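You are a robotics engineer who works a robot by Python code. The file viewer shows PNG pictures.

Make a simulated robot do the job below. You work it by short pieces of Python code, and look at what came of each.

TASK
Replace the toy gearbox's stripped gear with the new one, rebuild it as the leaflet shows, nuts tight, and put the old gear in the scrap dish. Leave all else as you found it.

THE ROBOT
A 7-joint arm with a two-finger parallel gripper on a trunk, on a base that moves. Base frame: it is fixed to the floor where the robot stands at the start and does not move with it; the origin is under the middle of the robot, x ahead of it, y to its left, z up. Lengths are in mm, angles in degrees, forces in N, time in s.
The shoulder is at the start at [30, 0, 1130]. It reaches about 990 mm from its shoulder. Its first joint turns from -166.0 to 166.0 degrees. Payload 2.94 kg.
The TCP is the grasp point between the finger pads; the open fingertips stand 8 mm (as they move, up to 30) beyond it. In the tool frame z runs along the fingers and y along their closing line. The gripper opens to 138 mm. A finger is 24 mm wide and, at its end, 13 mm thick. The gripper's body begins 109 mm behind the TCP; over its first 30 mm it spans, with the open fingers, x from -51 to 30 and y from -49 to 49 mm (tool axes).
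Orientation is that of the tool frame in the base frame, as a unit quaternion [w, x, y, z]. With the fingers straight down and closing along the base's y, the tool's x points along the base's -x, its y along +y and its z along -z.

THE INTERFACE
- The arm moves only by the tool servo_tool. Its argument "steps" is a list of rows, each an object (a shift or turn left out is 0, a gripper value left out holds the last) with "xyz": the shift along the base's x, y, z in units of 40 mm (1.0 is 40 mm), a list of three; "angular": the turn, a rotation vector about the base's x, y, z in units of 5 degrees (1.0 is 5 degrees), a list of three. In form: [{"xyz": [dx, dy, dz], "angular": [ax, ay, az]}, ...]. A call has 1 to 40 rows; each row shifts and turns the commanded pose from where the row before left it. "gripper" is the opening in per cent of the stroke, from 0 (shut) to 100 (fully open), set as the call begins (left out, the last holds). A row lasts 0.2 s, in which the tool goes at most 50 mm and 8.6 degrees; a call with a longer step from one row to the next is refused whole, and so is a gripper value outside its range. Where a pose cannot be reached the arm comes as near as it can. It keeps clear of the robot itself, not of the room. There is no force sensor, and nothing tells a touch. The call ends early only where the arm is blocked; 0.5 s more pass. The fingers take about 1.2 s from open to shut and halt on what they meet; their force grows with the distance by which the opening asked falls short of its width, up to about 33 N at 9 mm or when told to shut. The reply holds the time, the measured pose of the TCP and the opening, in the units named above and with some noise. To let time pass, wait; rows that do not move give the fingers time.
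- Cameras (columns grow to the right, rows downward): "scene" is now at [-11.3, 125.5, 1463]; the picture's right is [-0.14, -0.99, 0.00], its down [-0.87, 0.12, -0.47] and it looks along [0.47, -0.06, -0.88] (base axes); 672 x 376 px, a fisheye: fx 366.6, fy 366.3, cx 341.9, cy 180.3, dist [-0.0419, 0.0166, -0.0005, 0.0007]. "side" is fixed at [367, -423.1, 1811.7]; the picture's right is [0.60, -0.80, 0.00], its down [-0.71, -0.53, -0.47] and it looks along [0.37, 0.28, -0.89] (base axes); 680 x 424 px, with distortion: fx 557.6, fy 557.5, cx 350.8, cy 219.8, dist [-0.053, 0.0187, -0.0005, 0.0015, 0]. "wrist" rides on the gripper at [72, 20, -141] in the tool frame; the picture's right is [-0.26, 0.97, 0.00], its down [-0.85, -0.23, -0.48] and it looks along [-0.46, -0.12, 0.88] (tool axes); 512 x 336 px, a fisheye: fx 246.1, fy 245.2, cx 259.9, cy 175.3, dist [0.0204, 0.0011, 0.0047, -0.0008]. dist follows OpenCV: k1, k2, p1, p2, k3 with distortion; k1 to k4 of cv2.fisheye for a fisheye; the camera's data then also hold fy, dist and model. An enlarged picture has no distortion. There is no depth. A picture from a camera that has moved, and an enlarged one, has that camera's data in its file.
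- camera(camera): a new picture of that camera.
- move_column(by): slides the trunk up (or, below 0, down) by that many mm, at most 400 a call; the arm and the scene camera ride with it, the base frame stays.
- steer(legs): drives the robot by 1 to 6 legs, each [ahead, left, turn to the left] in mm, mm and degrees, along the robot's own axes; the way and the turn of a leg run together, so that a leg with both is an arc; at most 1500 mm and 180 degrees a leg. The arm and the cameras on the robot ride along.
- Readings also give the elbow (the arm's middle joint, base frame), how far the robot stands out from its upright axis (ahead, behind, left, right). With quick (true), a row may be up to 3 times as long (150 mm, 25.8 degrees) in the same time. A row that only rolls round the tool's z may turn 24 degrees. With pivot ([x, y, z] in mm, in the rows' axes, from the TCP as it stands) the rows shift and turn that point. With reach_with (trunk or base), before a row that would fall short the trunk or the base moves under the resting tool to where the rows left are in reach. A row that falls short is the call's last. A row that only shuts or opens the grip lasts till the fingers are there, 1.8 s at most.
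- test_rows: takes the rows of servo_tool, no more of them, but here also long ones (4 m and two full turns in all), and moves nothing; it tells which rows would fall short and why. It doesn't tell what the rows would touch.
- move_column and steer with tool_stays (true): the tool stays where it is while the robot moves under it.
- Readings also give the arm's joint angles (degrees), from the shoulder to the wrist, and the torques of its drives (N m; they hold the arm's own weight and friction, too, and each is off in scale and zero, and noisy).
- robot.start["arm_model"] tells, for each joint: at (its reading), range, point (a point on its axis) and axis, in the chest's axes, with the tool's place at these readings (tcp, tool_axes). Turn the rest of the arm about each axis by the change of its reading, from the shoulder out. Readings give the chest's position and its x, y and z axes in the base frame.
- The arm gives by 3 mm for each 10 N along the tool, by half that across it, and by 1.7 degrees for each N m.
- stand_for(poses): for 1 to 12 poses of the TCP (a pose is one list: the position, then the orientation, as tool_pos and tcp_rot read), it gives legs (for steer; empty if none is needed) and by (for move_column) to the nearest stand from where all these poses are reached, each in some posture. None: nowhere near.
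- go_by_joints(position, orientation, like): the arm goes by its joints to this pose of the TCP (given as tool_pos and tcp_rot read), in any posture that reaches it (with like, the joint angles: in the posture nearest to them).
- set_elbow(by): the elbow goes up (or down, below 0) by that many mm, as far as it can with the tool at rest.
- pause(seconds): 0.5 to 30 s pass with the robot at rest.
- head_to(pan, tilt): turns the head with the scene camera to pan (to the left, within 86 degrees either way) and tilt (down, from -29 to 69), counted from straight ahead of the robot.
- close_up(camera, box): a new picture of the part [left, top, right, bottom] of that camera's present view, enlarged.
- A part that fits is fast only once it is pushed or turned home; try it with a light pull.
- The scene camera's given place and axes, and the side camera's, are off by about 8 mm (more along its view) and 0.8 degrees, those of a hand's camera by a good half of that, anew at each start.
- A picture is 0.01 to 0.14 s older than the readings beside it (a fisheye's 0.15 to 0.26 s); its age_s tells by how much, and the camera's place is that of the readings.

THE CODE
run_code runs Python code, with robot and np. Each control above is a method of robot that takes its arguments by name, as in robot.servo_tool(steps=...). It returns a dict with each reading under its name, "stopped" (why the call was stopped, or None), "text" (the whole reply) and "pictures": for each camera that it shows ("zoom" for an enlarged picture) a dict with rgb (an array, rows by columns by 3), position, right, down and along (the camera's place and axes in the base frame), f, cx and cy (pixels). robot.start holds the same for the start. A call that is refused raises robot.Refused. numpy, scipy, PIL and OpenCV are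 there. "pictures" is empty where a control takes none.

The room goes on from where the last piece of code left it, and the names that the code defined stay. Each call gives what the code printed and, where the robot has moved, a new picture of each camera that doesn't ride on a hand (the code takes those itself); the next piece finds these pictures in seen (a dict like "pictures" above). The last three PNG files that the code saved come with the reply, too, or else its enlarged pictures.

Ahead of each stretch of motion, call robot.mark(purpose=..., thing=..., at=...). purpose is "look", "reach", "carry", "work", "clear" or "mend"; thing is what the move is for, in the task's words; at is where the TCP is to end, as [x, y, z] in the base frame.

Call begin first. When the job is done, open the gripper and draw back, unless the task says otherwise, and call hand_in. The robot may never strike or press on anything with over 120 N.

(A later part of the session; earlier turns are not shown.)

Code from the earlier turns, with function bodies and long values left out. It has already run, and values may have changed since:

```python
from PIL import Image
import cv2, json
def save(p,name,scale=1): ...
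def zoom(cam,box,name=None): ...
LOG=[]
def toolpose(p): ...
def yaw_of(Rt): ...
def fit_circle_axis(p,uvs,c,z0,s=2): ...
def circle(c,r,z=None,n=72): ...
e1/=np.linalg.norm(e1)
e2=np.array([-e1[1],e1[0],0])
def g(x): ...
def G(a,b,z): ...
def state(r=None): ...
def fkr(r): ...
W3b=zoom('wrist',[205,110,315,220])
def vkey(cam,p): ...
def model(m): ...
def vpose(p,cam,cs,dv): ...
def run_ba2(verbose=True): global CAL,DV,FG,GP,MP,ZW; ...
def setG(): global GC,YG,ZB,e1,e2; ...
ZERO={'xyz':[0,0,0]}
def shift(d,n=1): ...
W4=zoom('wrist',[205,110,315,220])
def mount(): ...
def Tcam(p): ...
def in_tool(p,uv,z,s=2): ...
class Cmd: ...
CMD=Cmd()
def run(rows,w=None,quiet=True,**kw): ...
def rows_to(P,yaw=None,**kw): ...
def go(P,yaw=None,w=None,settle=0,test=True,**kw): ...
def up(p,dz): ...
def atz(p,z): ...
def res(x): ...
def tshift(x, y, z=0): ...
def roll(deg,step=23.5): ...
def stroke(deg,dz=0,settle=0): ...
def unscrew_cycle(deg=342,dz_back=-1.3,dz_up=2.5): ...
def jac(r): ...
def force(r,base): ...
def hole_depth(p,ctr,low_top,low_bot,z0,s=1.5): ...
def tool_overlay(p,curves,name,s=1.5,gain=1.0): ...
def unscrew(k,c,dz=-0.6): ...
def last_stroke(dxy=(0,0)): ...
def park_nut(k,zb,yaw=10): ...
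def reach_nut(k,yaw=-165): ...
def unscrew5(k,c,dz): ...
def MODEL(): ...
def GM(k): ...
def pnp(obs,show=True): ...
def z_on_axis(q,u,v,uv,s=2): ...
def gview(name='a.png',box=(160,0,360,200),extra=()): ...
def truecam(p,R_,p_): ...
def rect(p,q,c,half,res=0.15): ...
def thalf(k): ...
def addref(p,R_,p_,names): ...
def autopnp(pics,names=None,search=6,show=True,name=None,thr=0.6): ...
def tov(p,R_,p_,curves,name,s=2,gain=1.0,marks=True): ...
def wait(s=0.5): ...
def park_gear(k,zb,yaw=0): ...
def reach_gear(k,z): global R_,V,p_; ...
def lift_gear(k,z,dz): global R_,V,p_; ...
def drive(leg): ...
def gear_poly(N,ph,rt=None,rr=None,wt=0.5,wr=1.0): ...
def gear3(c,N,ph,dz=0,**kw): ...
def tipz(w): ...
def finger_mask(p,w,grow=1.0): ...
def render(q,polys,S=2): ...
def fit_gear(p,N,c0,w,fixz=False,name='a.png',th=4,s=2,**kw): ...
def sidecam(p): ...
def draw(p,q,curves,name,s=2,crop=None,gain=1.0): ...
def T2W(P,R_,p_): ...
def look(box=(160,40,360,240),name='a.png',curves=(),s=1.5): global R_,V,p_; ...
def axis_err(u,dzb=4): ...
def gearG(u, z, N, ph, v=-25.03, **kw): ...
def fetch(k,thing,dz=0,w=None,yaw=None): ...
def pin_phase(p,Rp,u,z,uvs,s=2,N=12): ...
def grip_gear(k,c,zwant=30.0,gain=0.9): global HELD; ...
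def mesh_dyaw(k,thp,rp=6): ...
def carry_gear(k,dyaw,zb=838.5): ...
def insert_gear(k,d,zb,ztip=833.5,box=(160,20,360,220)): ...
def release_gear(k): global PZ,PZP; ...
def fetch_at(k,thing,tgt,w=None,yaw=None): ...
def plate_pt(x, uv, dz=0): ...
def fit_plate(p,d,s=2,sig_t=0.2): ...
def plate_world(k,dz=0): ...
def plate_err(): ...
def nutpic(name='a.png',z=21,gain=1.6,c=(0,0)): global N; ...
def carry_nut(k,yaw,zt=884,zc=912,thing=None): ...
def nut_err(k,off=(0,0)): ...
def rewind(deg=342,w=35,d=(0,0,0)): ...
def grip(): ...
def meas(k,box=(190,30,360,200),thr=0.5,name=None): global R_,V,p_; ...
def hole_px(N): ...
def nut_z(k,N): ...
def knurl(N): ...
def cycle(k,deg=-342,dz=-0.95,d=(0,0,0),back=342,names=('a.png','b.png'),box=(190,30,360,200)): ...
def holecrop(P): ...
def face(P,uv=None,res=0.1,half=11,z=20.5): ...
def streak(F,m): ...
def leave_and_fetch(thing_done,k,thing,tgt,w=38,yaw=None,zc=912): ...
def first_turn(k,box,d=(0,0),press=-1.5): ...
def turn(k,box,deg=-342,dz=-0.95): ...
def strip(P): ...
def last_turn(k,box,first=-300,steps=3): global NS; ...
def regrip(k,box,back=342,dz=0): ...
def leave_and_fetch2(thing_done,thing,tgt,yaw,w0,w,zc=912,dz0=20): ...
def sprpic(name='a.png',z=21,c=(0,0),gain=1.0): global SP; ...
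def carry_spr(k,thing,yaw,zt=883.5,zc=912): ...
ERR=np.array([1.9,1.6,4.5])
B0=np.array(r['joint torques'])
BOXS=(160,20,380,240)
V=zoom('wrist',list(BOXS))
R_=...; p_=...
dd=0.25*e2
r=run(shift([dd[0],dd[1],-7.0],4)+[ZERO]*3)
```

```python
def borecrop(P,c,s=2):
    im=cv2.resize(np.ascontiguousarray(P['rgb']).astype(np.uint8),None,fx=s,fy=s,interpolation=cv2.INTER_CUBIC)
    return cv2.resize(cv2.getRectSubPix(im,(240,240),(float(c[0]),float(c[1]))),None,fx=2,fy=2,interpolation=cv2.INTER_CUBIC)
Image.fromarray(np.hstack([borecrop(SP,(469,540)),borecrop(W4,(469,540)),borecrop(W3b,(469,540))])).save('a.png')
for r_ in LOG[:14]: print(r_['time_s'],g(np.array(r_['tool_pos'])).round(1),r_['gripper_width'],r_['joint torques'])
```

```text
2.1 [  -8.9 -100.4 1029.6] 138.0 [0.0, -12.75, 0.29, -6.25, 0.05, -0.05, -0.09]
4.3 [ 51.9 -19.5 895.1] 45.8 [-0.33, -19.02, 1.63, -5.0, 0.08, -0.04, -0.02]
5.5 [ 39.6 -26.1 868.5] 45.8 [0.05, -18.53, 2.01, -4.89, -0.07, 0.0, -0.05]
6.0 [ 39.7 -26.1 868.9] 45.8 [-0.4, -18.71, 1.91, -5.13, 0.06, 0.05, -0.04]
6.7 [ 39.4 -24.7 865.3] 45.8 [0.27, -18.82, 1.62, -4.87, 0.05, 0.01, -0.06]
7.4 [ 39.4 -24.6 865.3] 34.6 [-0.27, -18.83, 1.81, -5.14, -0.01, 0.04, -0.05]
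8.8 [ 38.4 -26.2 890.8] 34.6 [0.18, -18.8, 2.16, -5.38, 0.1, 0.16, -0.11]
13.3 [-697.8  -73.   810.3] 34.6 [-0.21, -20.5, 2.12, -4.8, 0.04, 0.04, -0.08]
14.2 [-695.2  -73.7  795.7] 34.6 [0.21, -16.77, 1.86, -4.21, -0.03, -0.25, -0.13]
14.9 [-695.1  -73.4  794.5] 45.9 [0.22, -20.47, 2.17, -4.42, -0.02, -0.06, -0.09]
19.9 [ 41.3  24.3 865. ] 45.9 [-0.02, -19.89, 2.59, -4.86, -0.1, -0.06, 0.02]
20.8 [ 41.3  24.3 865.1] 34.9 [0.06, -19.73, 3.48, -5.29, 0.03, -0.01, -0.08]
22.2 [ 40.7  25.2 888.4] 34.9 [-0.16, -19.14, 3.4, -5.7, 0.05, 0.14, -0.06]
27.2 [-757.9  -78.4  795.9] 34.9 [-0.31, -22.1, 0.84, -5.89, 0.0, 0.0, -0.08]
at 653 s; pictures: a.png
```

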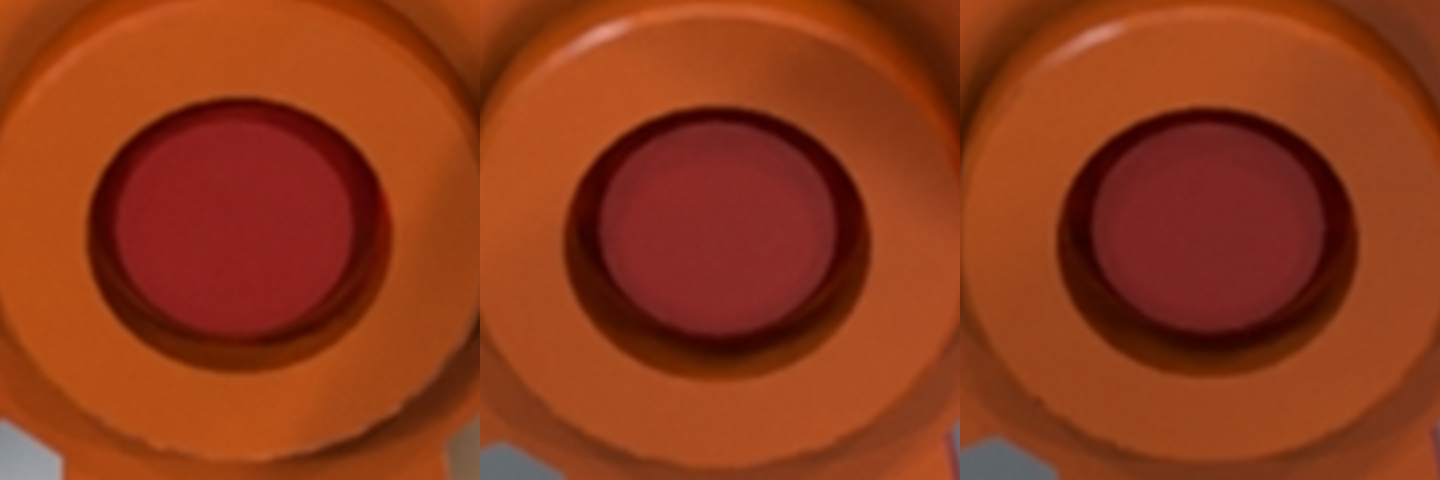

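```python
SPa=SP
r=run(shift([-0.2,0,-2.0],2)+[ZERO]*2)
print(force(r,B0).round(1)); meas('sprF',BOXS); sprpic(z=21.8); SPb=SP
r=run(shift([0,0,5.2],3)+[ZERO]*3)
print(force(r,B0).round(1)); meas('sprF',BOXS); sprpic(z=21.8); SPc=SP
Image.fromarray(np.hstack([borecrop(P,(469,540)) for P in (SPb,SPc,W4)])).save('b.png')
```

```text
t 653.6 CMD [780.39 -44.3  857.  ] -14.7 | read-CMD [0.41 1.3  8.4 ] dyaw -0.4 tilt [0.16 0.33] w 34.6 j7 -3.5 tau [-0.37, -15.7, -1.58, -4.16, 0.06, -0.42, -0.06] 
[ 1.9 -0.2 -8.4 -0.  -0.   0. ]
  true TCP g [ 39.16  25.31 865.33] true-CMD [2.67 1.87 8.33] tilt [0.18 0.12] yaw err -0.05
t 654.9 CMD [780.39 -44.3  862.2 ] -14.7 | read-CMD [0.31 1.8  3.5 ] dyaw -0.4 tilt [0.14 0.21] w 34.6 j7 -3.5 tau [-0.35, -19.21, -2.08, -5.29, 0.03, -0.05, -0.11] 
[ 0.5 -0.1 -1.1  0.  -0.   0.1]
  true TCP g [ 39.12  24.65 866.4 ] true-CMD [2.07 1.58 4.2 ] tilt [0.03 0.07] yaw err -0.14
at 655 s; pictures: scene, side, a.png, b.png
```

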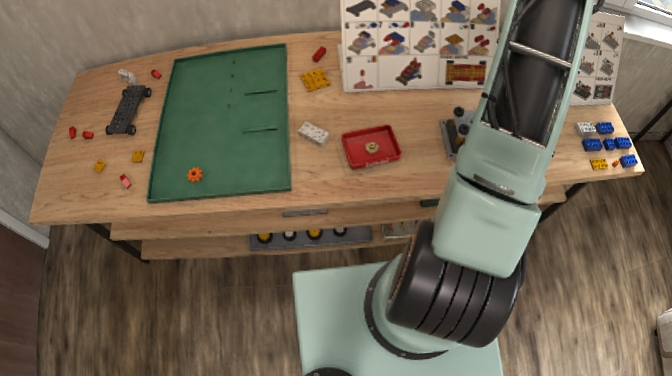

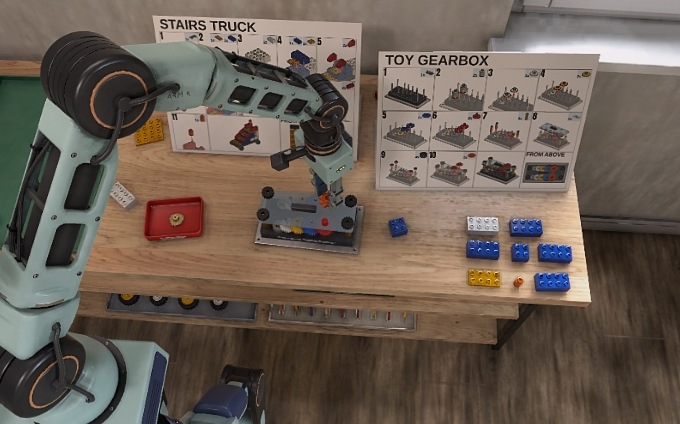

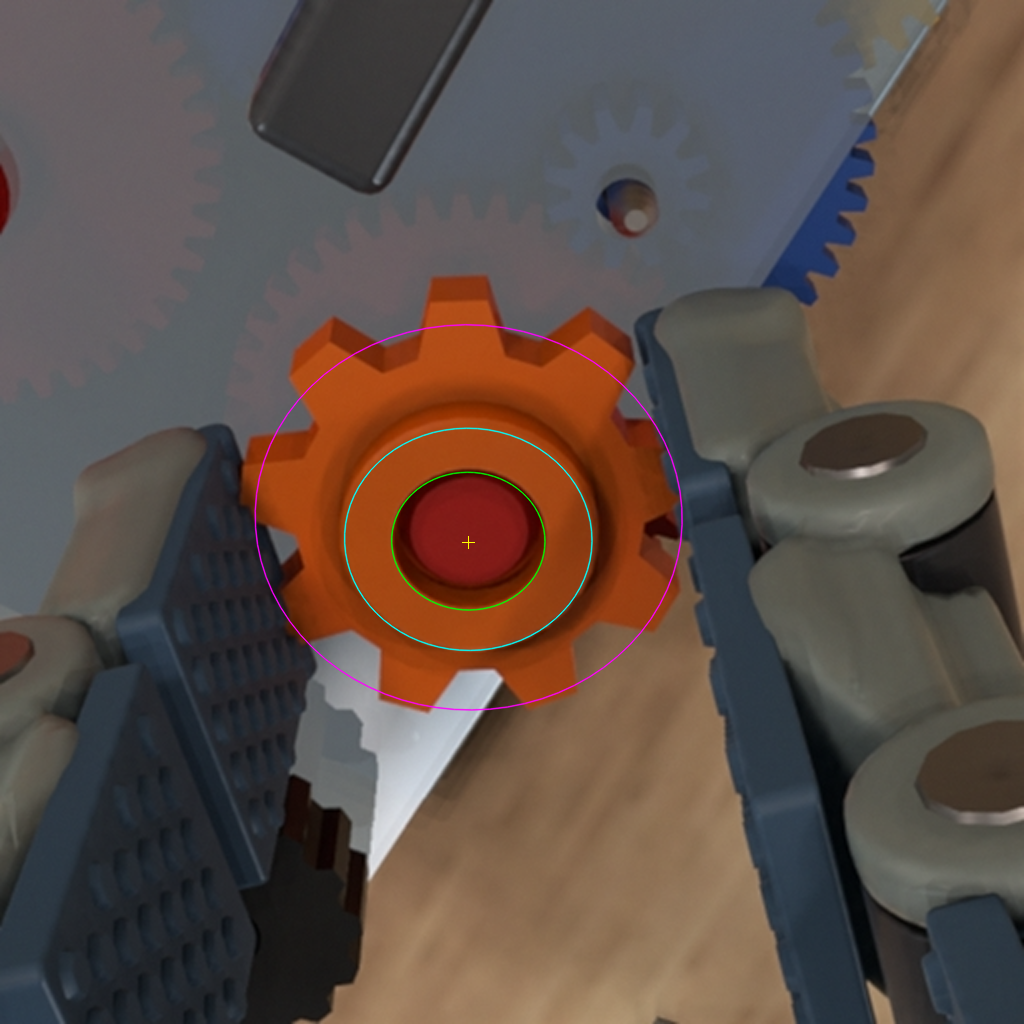

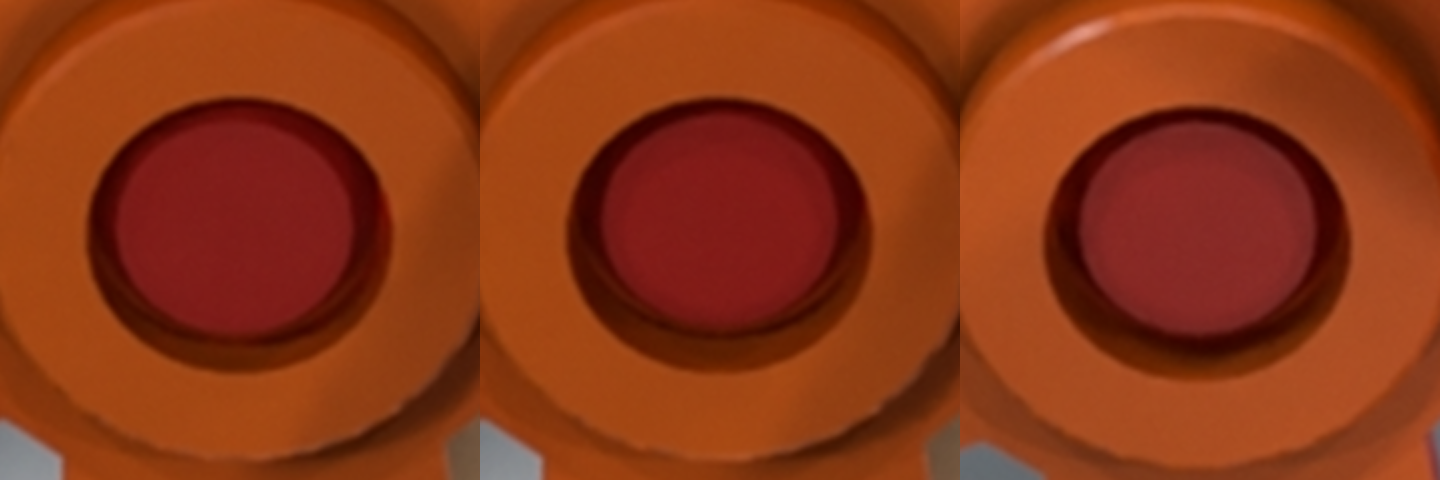

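```python
r=run(shift([0.1,0.05,-1.8],1)+[ZERO]*1); print(force(r,B0).round(1))
uvN=None
tgt=np.array([328.27-0.6,541.08-1.8,792.3])
robot.mark(purpose='clear',thing='far sprocket',at=list(map(float,atz(CMD.p,908))))
run([ZERO]*2,w=44)
sprpic('c.png',z=21.8); SPd=SP
robot.mark(purpose='reach',thing='near sprocket',at=list(map(float,tgt)))
r=go([atz(CMD.p,912),atz(tgt,868),tgt],yaw=75,rad=[24,50],vmax=48,v1=2,acc=8,v0=8,turn=(0.08,0.9),settle=3)
sprpic('a.png',z=21.8)
S=zoom('side',[250,170,370,270],'b.png')
```

```text
t 655.4 CMD [780.49 -44.25 860.4 ] -14.7 | read-CMD [0.61 1.75 5.2 ] dyaw -0.4 tilt [0.14 0.21] w 34.6 j7 -3.4 tau [-1.03, -17.63, -1.8, -5.38, 0.12, -0.33, -0.07] 
[ 1.9  0.6 -4.3 -0.1  0.   0. ]
t 656.2 CMD [780.49 -44.25 860.4 ] -14.7 | read-CMD [0.81 1.15 3.8 ] dyaw -0.4 tilt [0.03 0.23] w 43.6 j7 -3.5 tau [-0.01, -20.26, -2.39, -5.19, -0.07, 0.03, -0.03] 
t 661.5 CMD [327.67 539.28 792.3 ] 75.0 | read-CMD [-0.17  3.42  4.  ] dyaw -0.8 tilt [-0.16  0.02] w 43.6 j7 12.1 tau [-0.12, -21.18, 0.77, -4.51, 0.03, 0.09, -0.1]
at 662 s; pictures: scene, side, c.png, a.png, b.png
```

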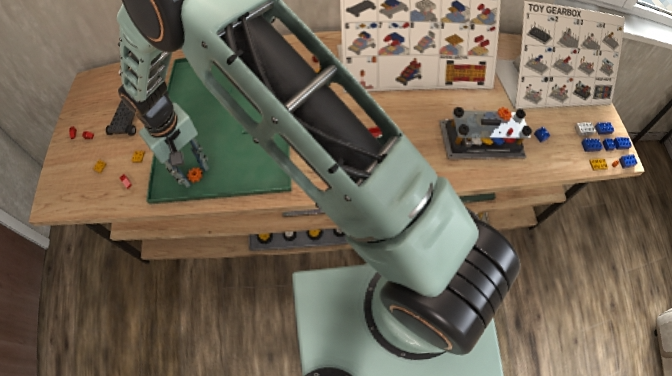

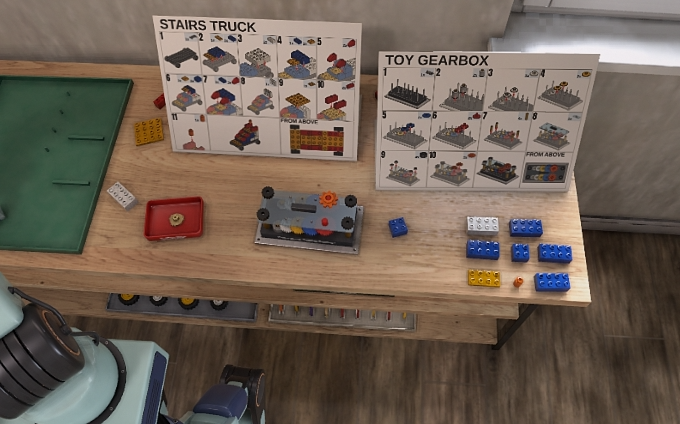

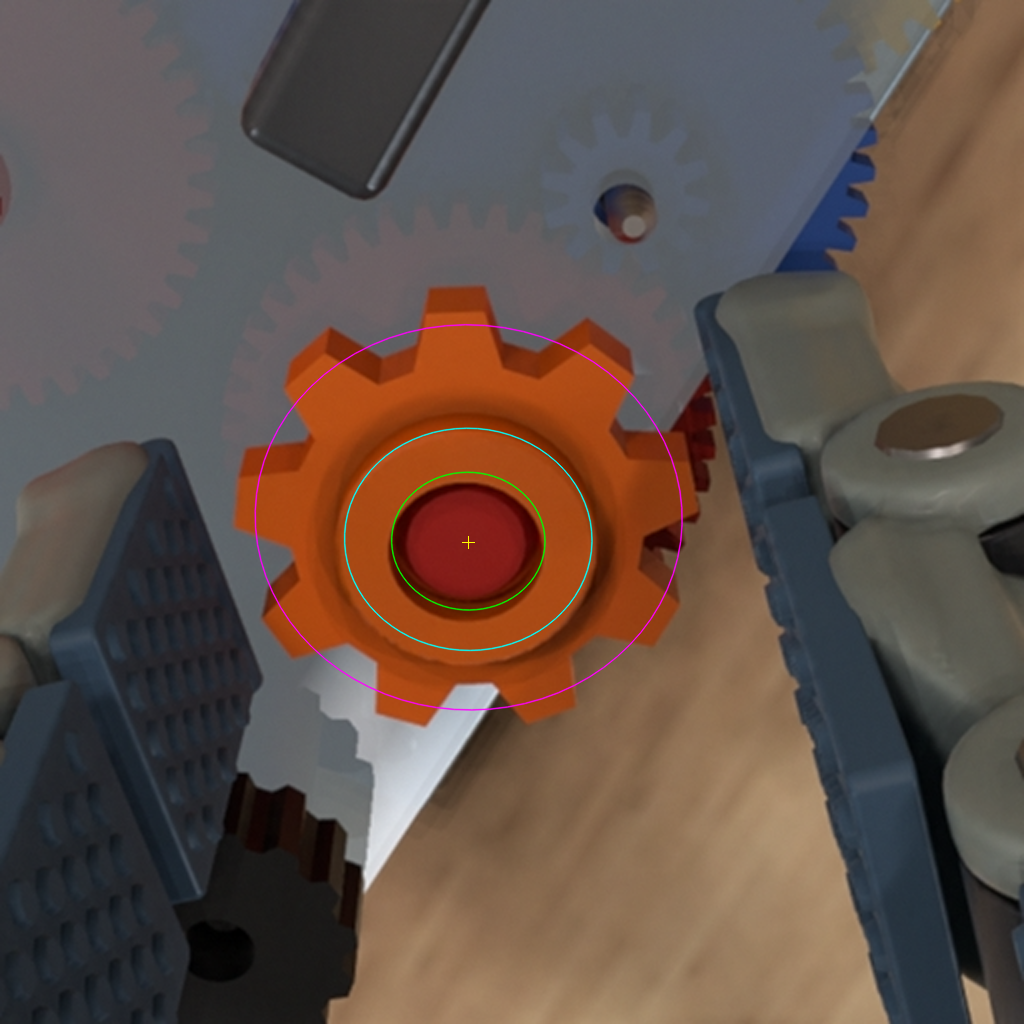

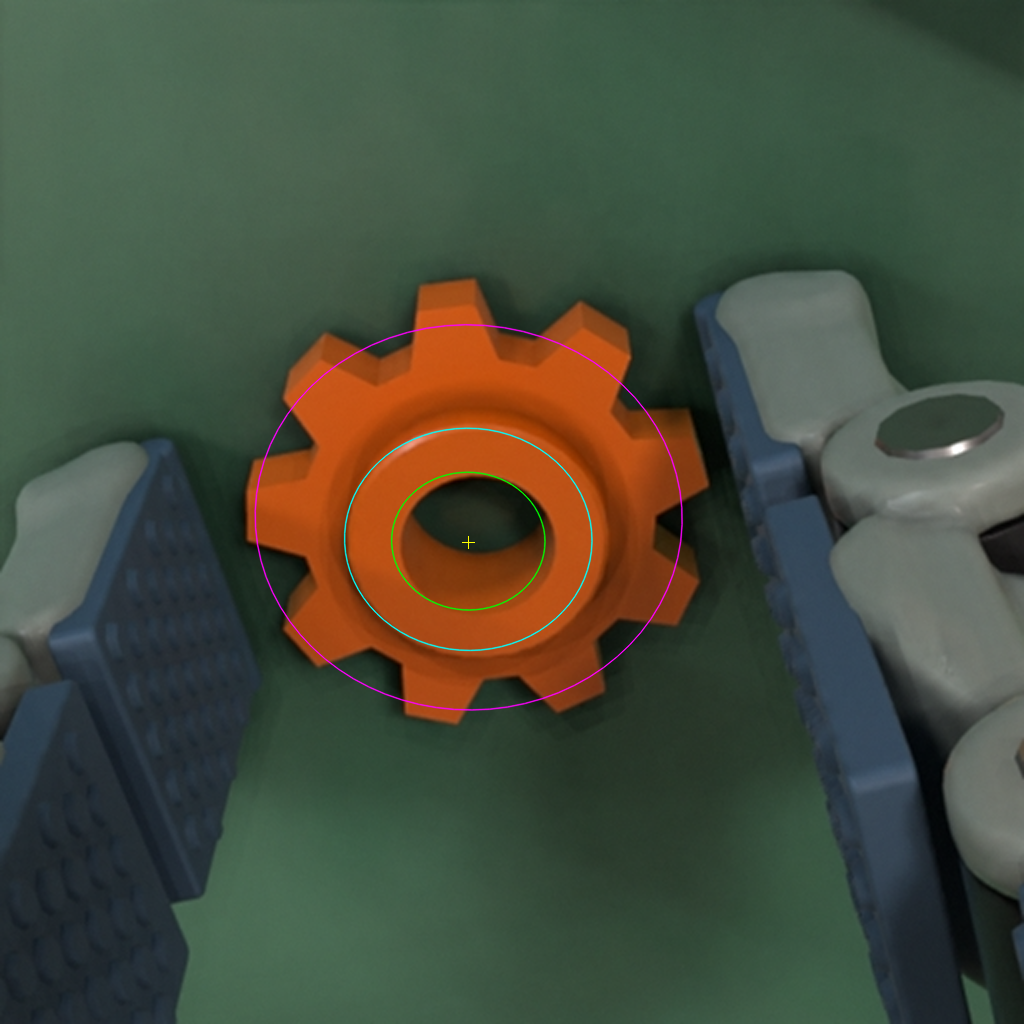

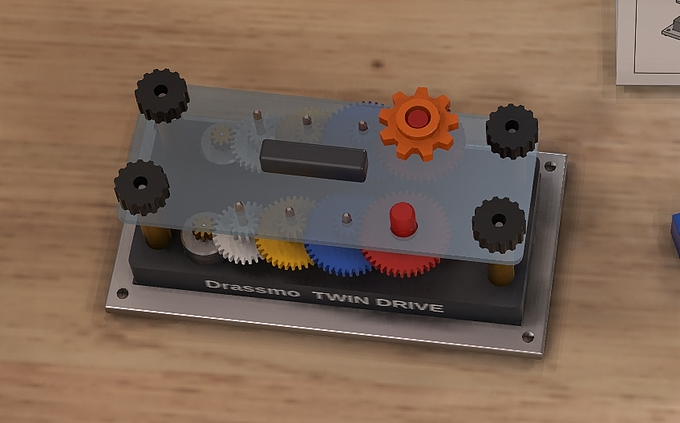

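```python
o=in_tool(SP,(478,545),21.6); print(o)
r=run(shift(tshift(0.8*o[0],0.8*o[1],0))+[ZERO]*3,w=25)
assert 33.5<r['gripper_width']<36.5
ERR=np.array([2.2,1.7,4.2])
r=carry_spr('sprN','near sprocket',75)
B0=np.array(r['joint torques'])
BOXS2=(130,80,370,320)
V=zoom('wrist',list(BOXS2)); 
try: R_,p_=autopnp([V],thr=0.5)
except Exception as ex: print(ex); R_,p_=toolpose(V)
tov(V,R_,p_,[circle(GM('sprN'),5,842.3),circle(GM('sprF'),6.2),circle(GM('nutFR'),3.4),circle(GM('nutNR'),3.4)],'b.png',s=2)
sprpic(z=21.6)
```

```text
[-0.41  0.74 21.6 ]
t 662.9 CMD [327.18 539.75 792.3 ] 75.0 | read-CMD [0.32 2.95 4.1 ] dyaw -0.2 tilt [-0.27 -0.21] w 34.9 j7 11.7 tau [-0.4, -21.17, 0.54, -4.52, 0.04, 0.11, -0.06] 
t 668.0 CMD [737.35 -69.47 879.3 ] 75.0 | read-CMD [0.95 1.77 4.7 ] dyaw -0.2 tilt [-0.27 -0.21] w 34.9 j7 -82.3 tau [0.06, -17.61, -0.06, -5.57, 0.09, 0.17, -0.06] 
used ['baseFR', 'baseNL', 'pinF2', 'pinF3', 'scrFR', 'scrNL', 'scrNR', 'studFR']
PnP TCP g [ 39.41 -24.11 883.56] yaw-YG 44.78 tilt [-0.17 -0.05] | true-CMD [3.14 1.9  4.26] cam err [ 0.86  1.36 -0.38  0.01  0.03  0.26] maxres px 0.64
at 668 s; pictures: scene, side, b.png, a.png
```

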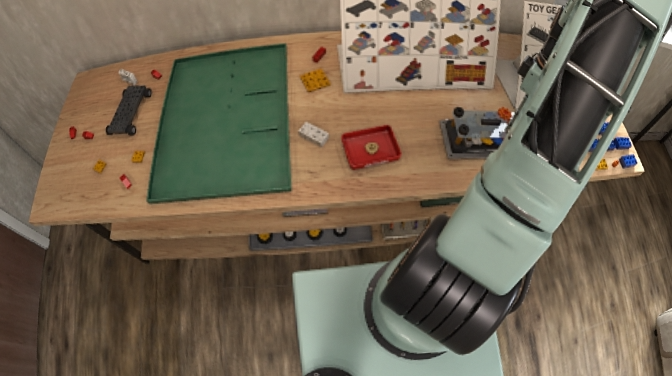

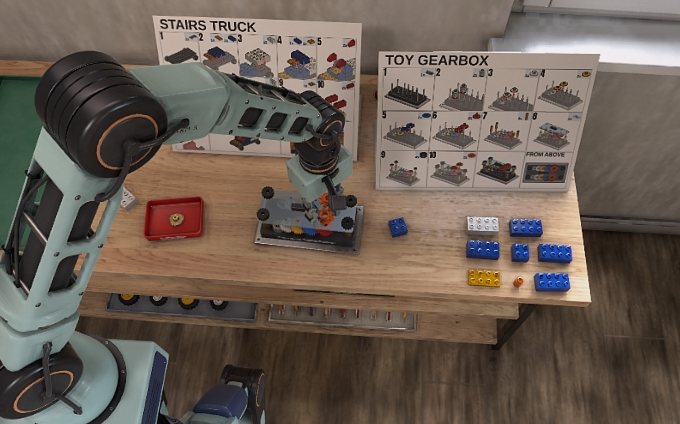

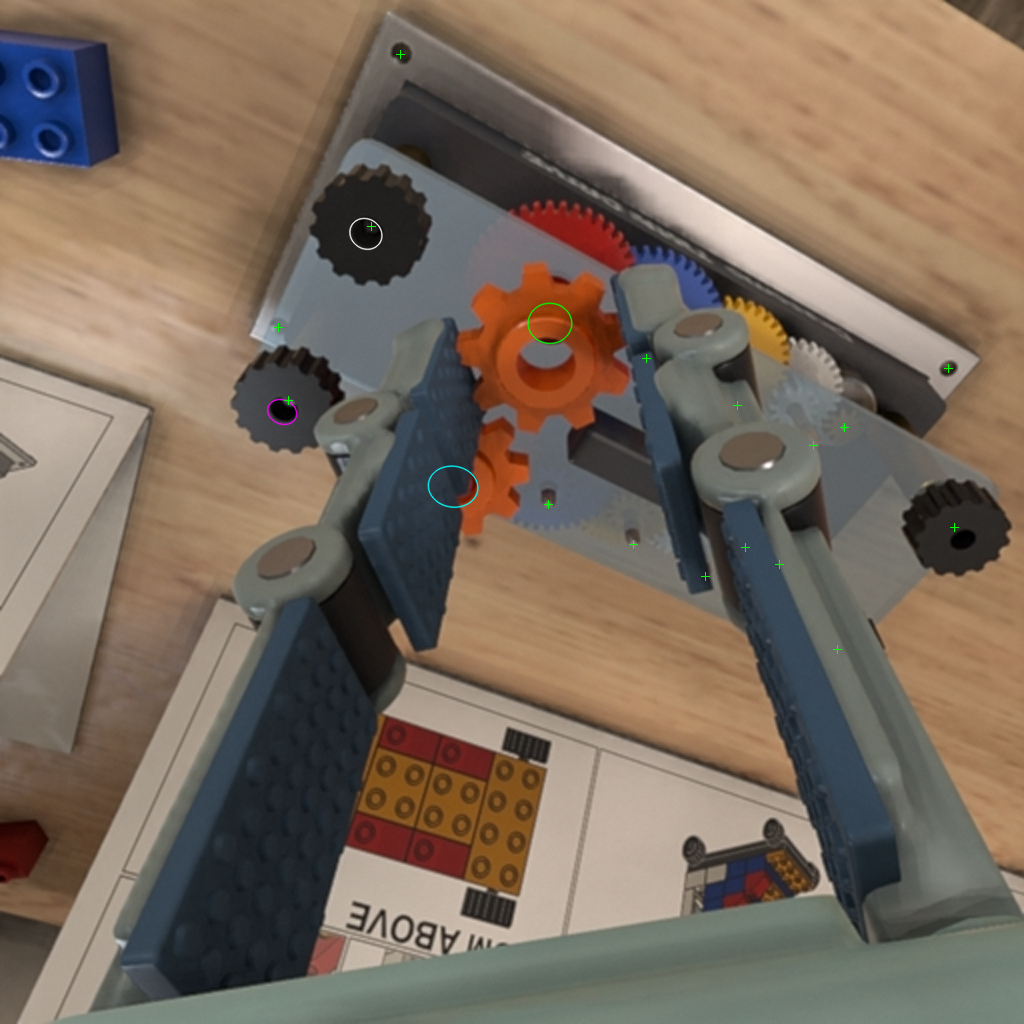

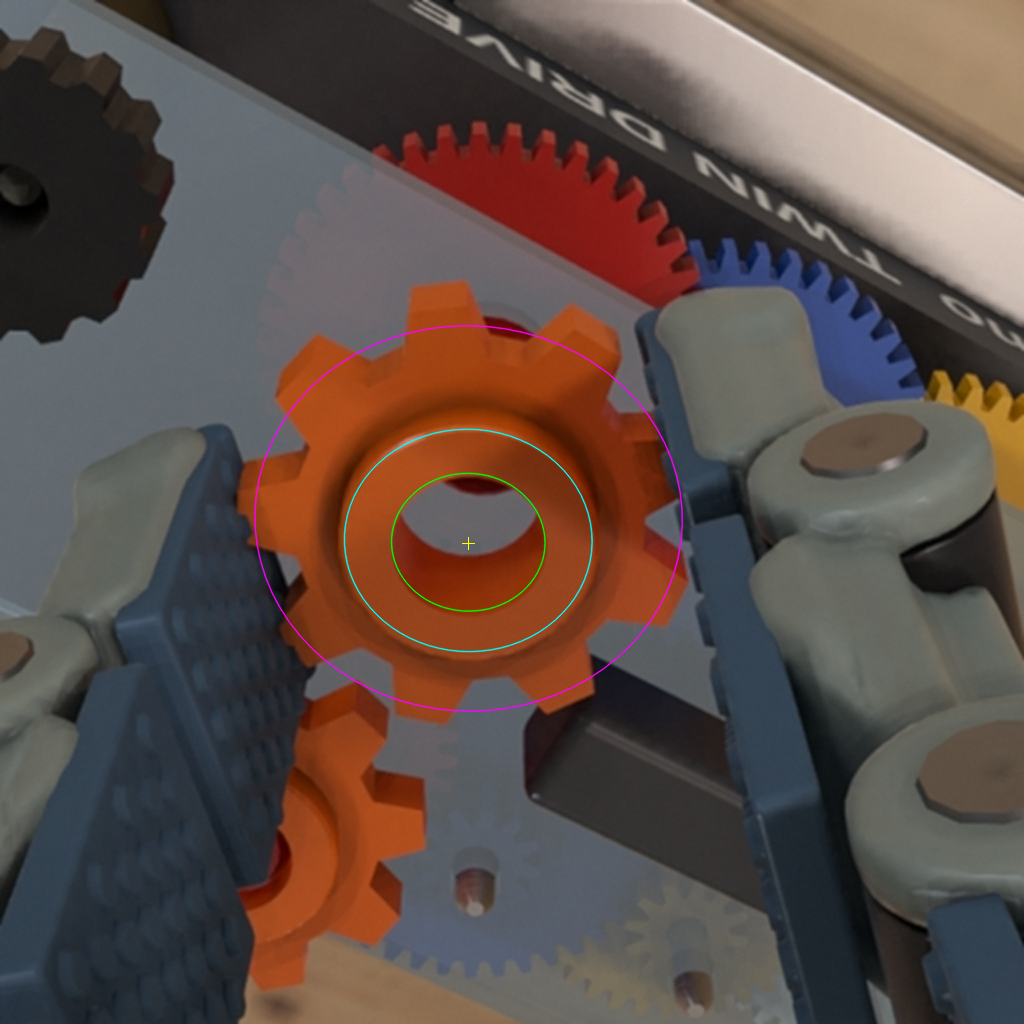

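```python
addref(V,R_,p_,['baseFR','baseNL','baseNR','pinF2','pinF3','scrFR','scrNL','scrNR'])
dd=0.75*(-0.15*e1-1.1*e2)
r=run(shift([dd[0],dd[1],-5.8],2)+shift([0,0,-7.2],3)+[ZERO]*2)
print(force(r,B0).round(1)); meas('sprN',BOXS2); sprpic(z=21.6)
```

```text
t 669.5 CMD [736.59 -69.79 866.3 ] 75.0 | read-CMD [2.11 1.99 5.  ] dyaw -0.2 tilt [-0.27 -0.21] w 34.9 j7 -82.3 tau [-0.27, -18.16, 0.22, -5.06, 0.04, 0.11, -0.04] 
[-0.1  0.4  0.3 -0.1 -0.1 -0. ]
  true TCP g [ 39.2  -25.34 870.45] true-CMD [2.75 1.78 4.15] tilt [-0.15 -0.03] yaw err -0.01
at 670 s; pictures: scene, side, a.png
```

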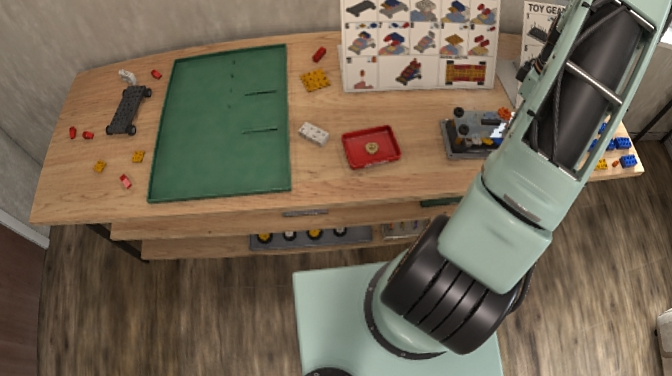

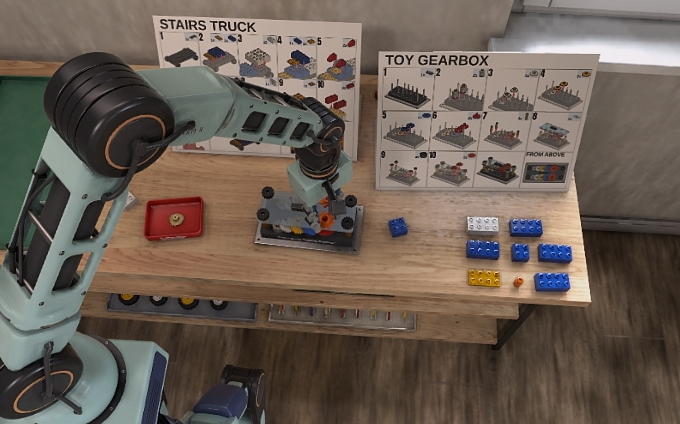

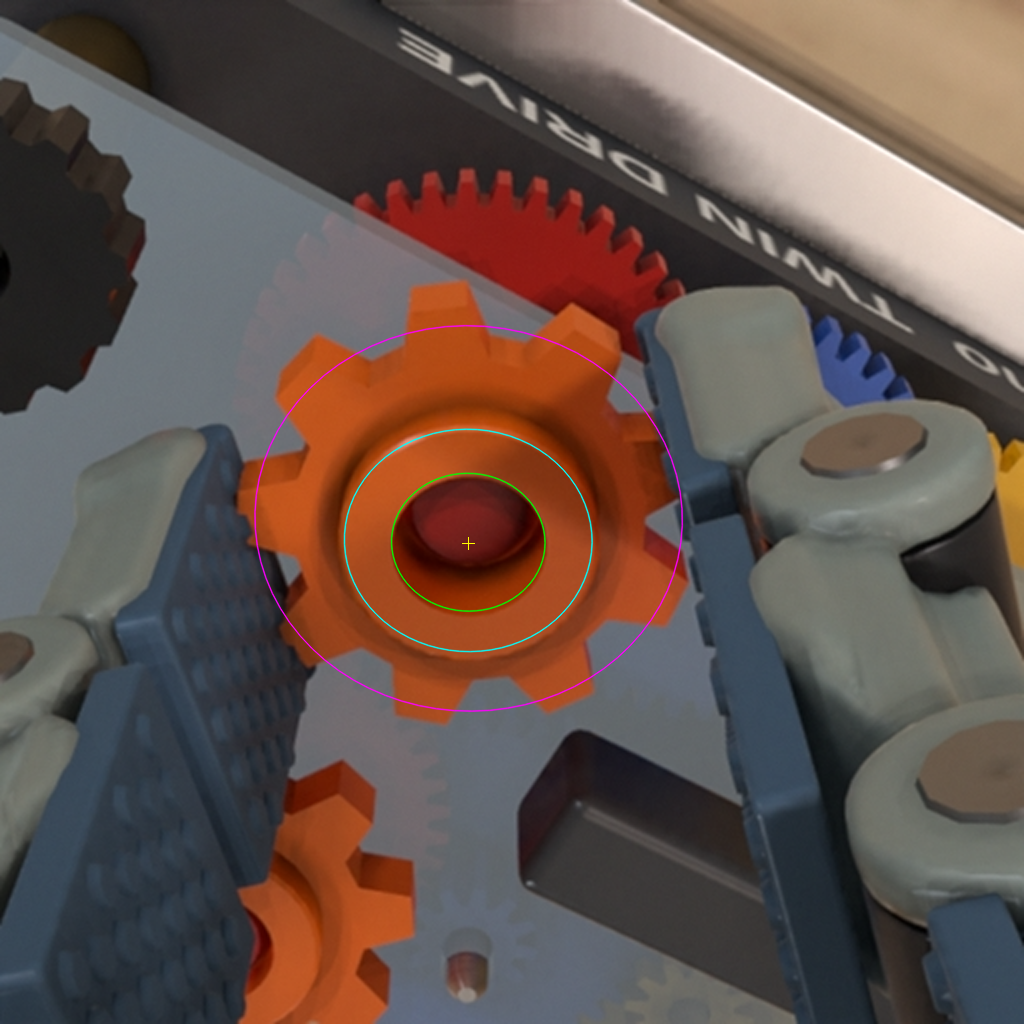

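```python
robot.mark(purpose='work',thing='near sprocket',at=list(map(float,up(CMD.p,-9))))
r=run(shift([0,0,-9.0],5)+[ZERO]*3)
print(force(r,B0).round(1)); meas('sprN',BOXS2); sprpic(z=21.6); SPe=SP
Image.fromarray(np.hstack([borecrop(SPe,(468,546)),borecrop(SPd,(467,552)),borecrop(W4,(469,542))])).save('b.png')
```

```text
t 671.2 CMD [736.59 -69.79 857.3 ] 75.0 | read-CMD [0.91 1.79 6.5 ] dyaw -0.2 tilt [-0.27 -0.21] w 34.9 j7 -82.3 tau [-0.42, -16.14, -0.08, -4.22, -0.02, -0.23, -0.04] 
[ 0.9  0.2 -4.8 -0.1 -0.1  0. ]
  true TCP g [ 39.03 -25.38 863.91] true-CMD [2.63 1.91 6.61] tilt [-0.14 -0.  ] yaw err -0.01
at 671 s; pictures: scene, side, a.png, b.png
```

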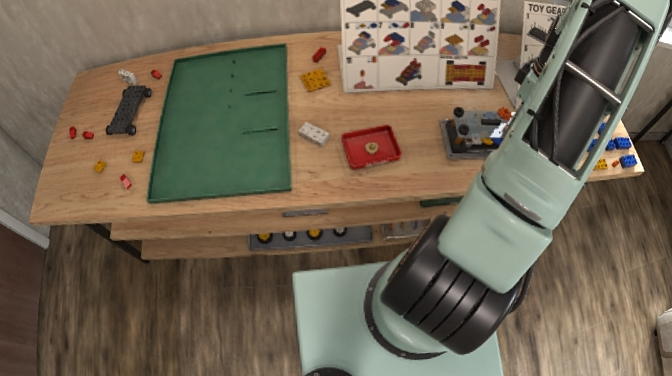

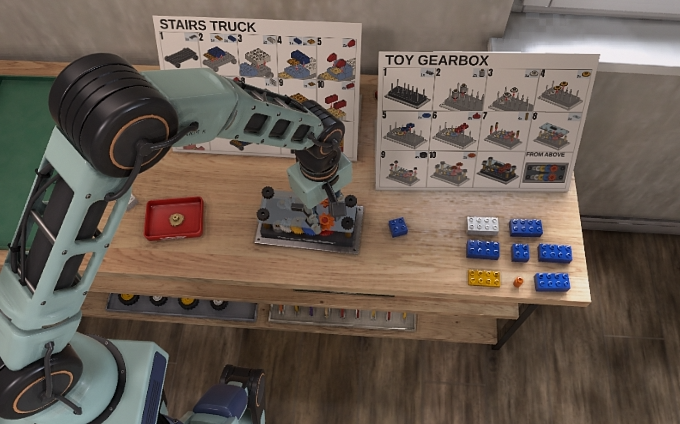

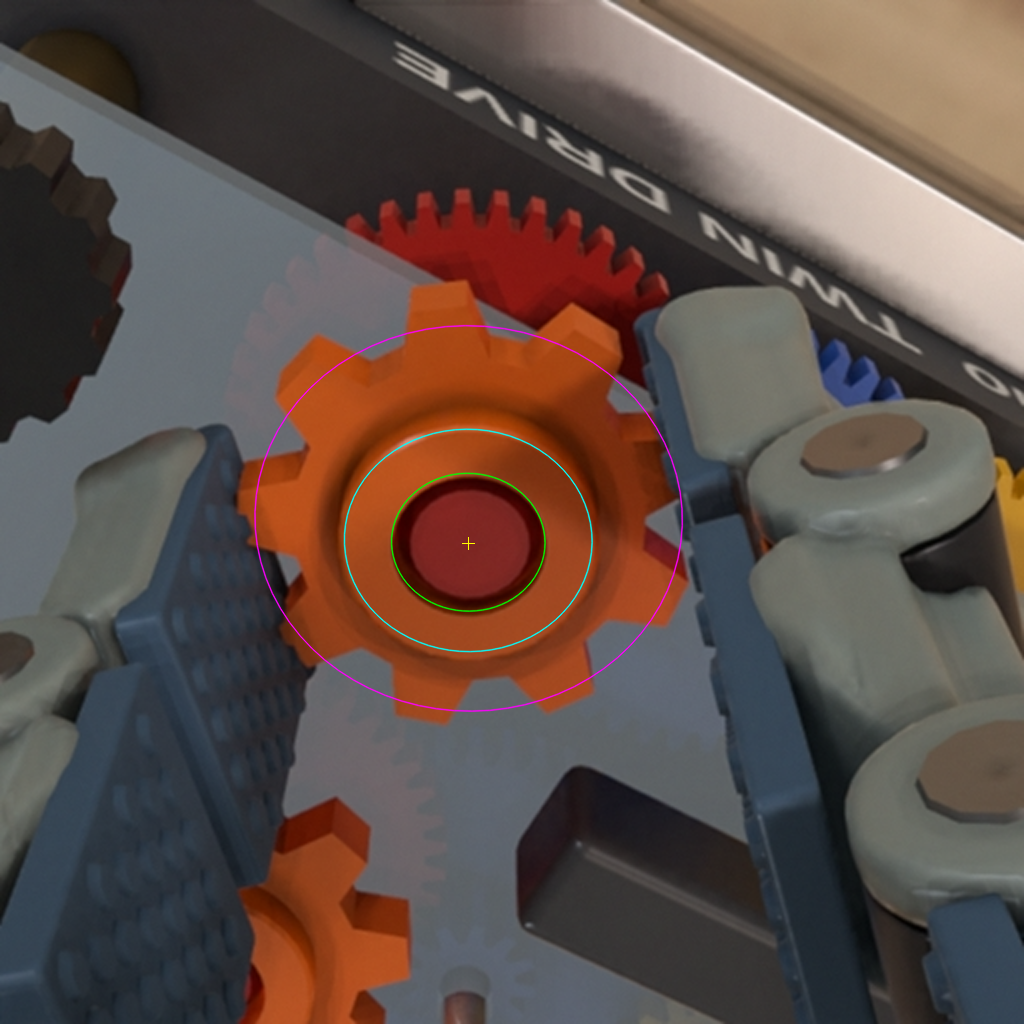

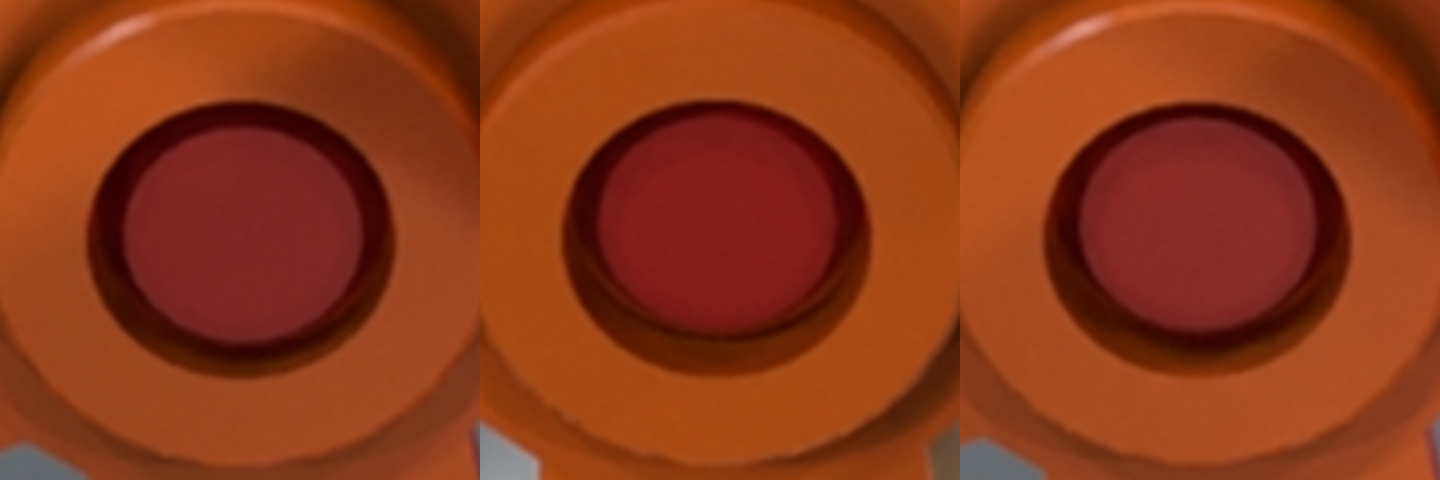

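```python
tgt=G(-40,-150,1010)
robot.mark(purpose='clear',thing='near sprocket',at=list(map(float,tgt)))
run(shift([0,0,1.5],1)+[ZERO]*1,w=44)
sprpic('c.png',z=21.6); SPf=SP
run(shift([0,0,8],1)+shift([0,0,20],1))
r=go([atz(CMD.p,940),tgt],w=138,rad=[40],vmax=44,v0=20,v1=4,acc=8,settle=3)
S=zoom('side',[240,160,380,280],'b.png')
Image.fromarray(np.hstack([borecrop(SPf,(468,548)),borecrop(SPd,(467,552)),borecrop(W4,(469,542))])).save('c.png')
Wf=robot.camera(camera='wrist')['pictures']['wrist']; save(Wf,'a.png')
```

```text
t 671.8 CMD [736.59 -69.79 858.8 ] 75.0 | read-CMD [2.21 2.79 4.1 ] dyaw -0.2 tilt [-0.27 -0.21] w 43.6 j7 -82.2 tau [-0.65, -18.7, 0.13, -4.9, 0.03, -0.03, 0.0] 
t 672.7 CMD [736.59 -69.79 886.8 ] 75.0 | read-CMD [1.01 0.89 4.3 ] dyaw -0.2 tilt [-0.18 -0.14] w 43.9 j7 -83.6 tau [-0.42, -17.81, -0.52, -5.61, -0.05, 0.21, 0.01] 
t 674.9 CMD [ 591.75  -62.46 1010.  ] 75.0 | read-CMD [1.05 0.66 4.3 ] dyaw -0.7 tilt [ 0.14 -0.18] w 138.0 j7 -85.8 tau [-0.41, -9.42, -0.03, -6.28, 0.01, 0.16, 0.0]
at 675 s; pictures: scene, side, b.png, c.png, a.png
```

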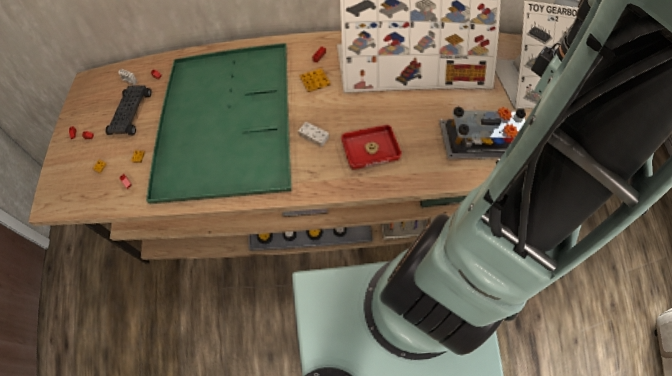

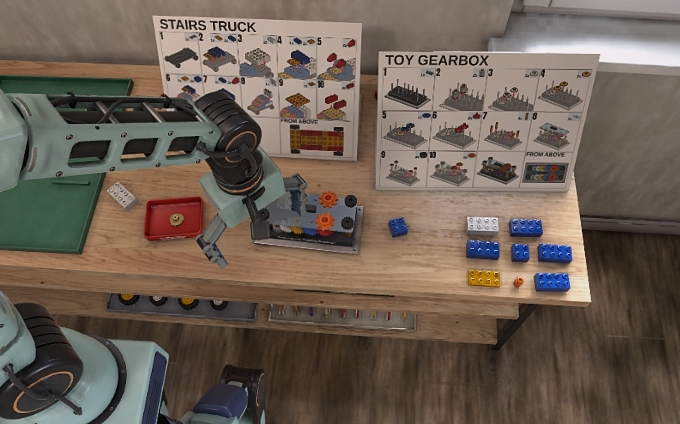

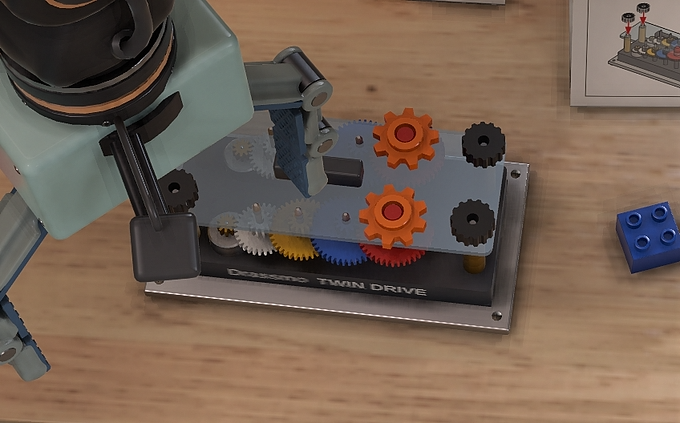

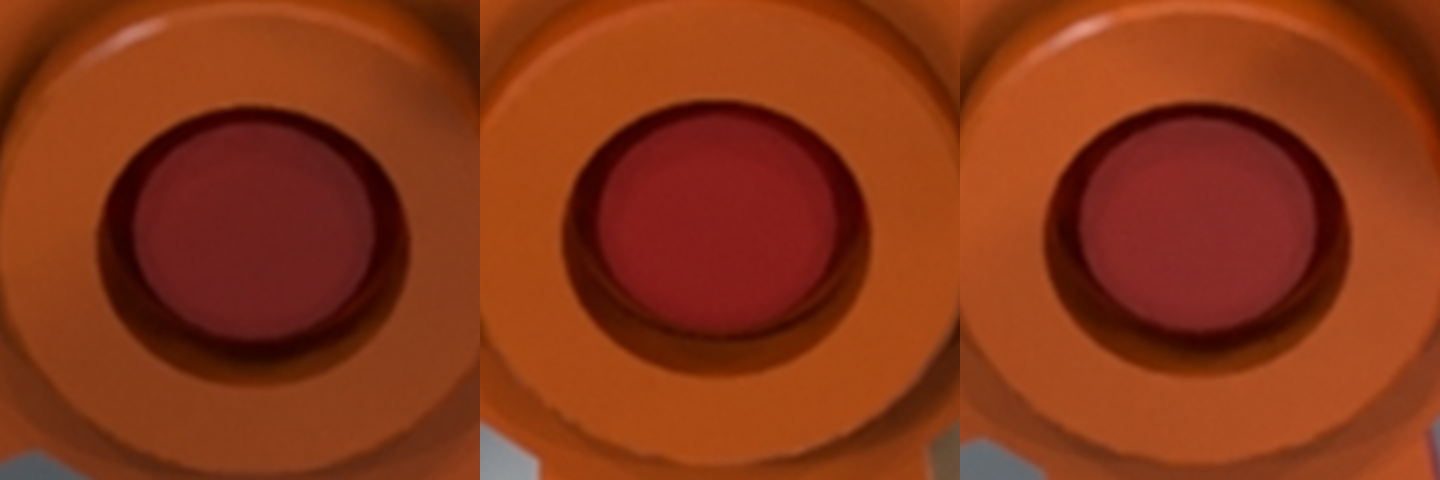

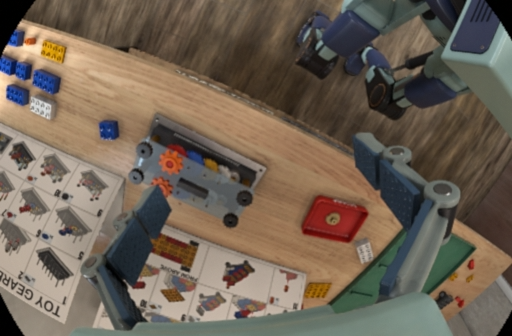

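```python
Z=zoom('wrist',[125,100,275,250]); 
Lf=zoom('side',[370,45,605,195])
Image.fromarray(cv2.resize(np.ascontiguousarray(Z['rgb']).astype(np.uint8),None,fx=2,fy=2,interpolation=cv2.INTER_CUBIC)).save('a.png')
Image.fromarray(cv2.resize(np.ascontiguousarray(Lf['rgb']).astype(np.uint8),None,fx=1.8,fy=1.8,interpolation=cv2.INTER_CUBIC)).save('b.png')
s0=np.ascontiguousarray(robot.start['pictures']['side']['rgb']).astype(np.uint8) if 'pictures' in robot.start else None
s1=np.ascontiguousarray(robot.camera(camera='side')['pictures']['side']['rgb']).astype(np.uint8)
Image.fromarray(np.vstack([s0,s1])).save('c.png')
```

```text
at 675 s; pictures: a.png, b.png, c.png
```

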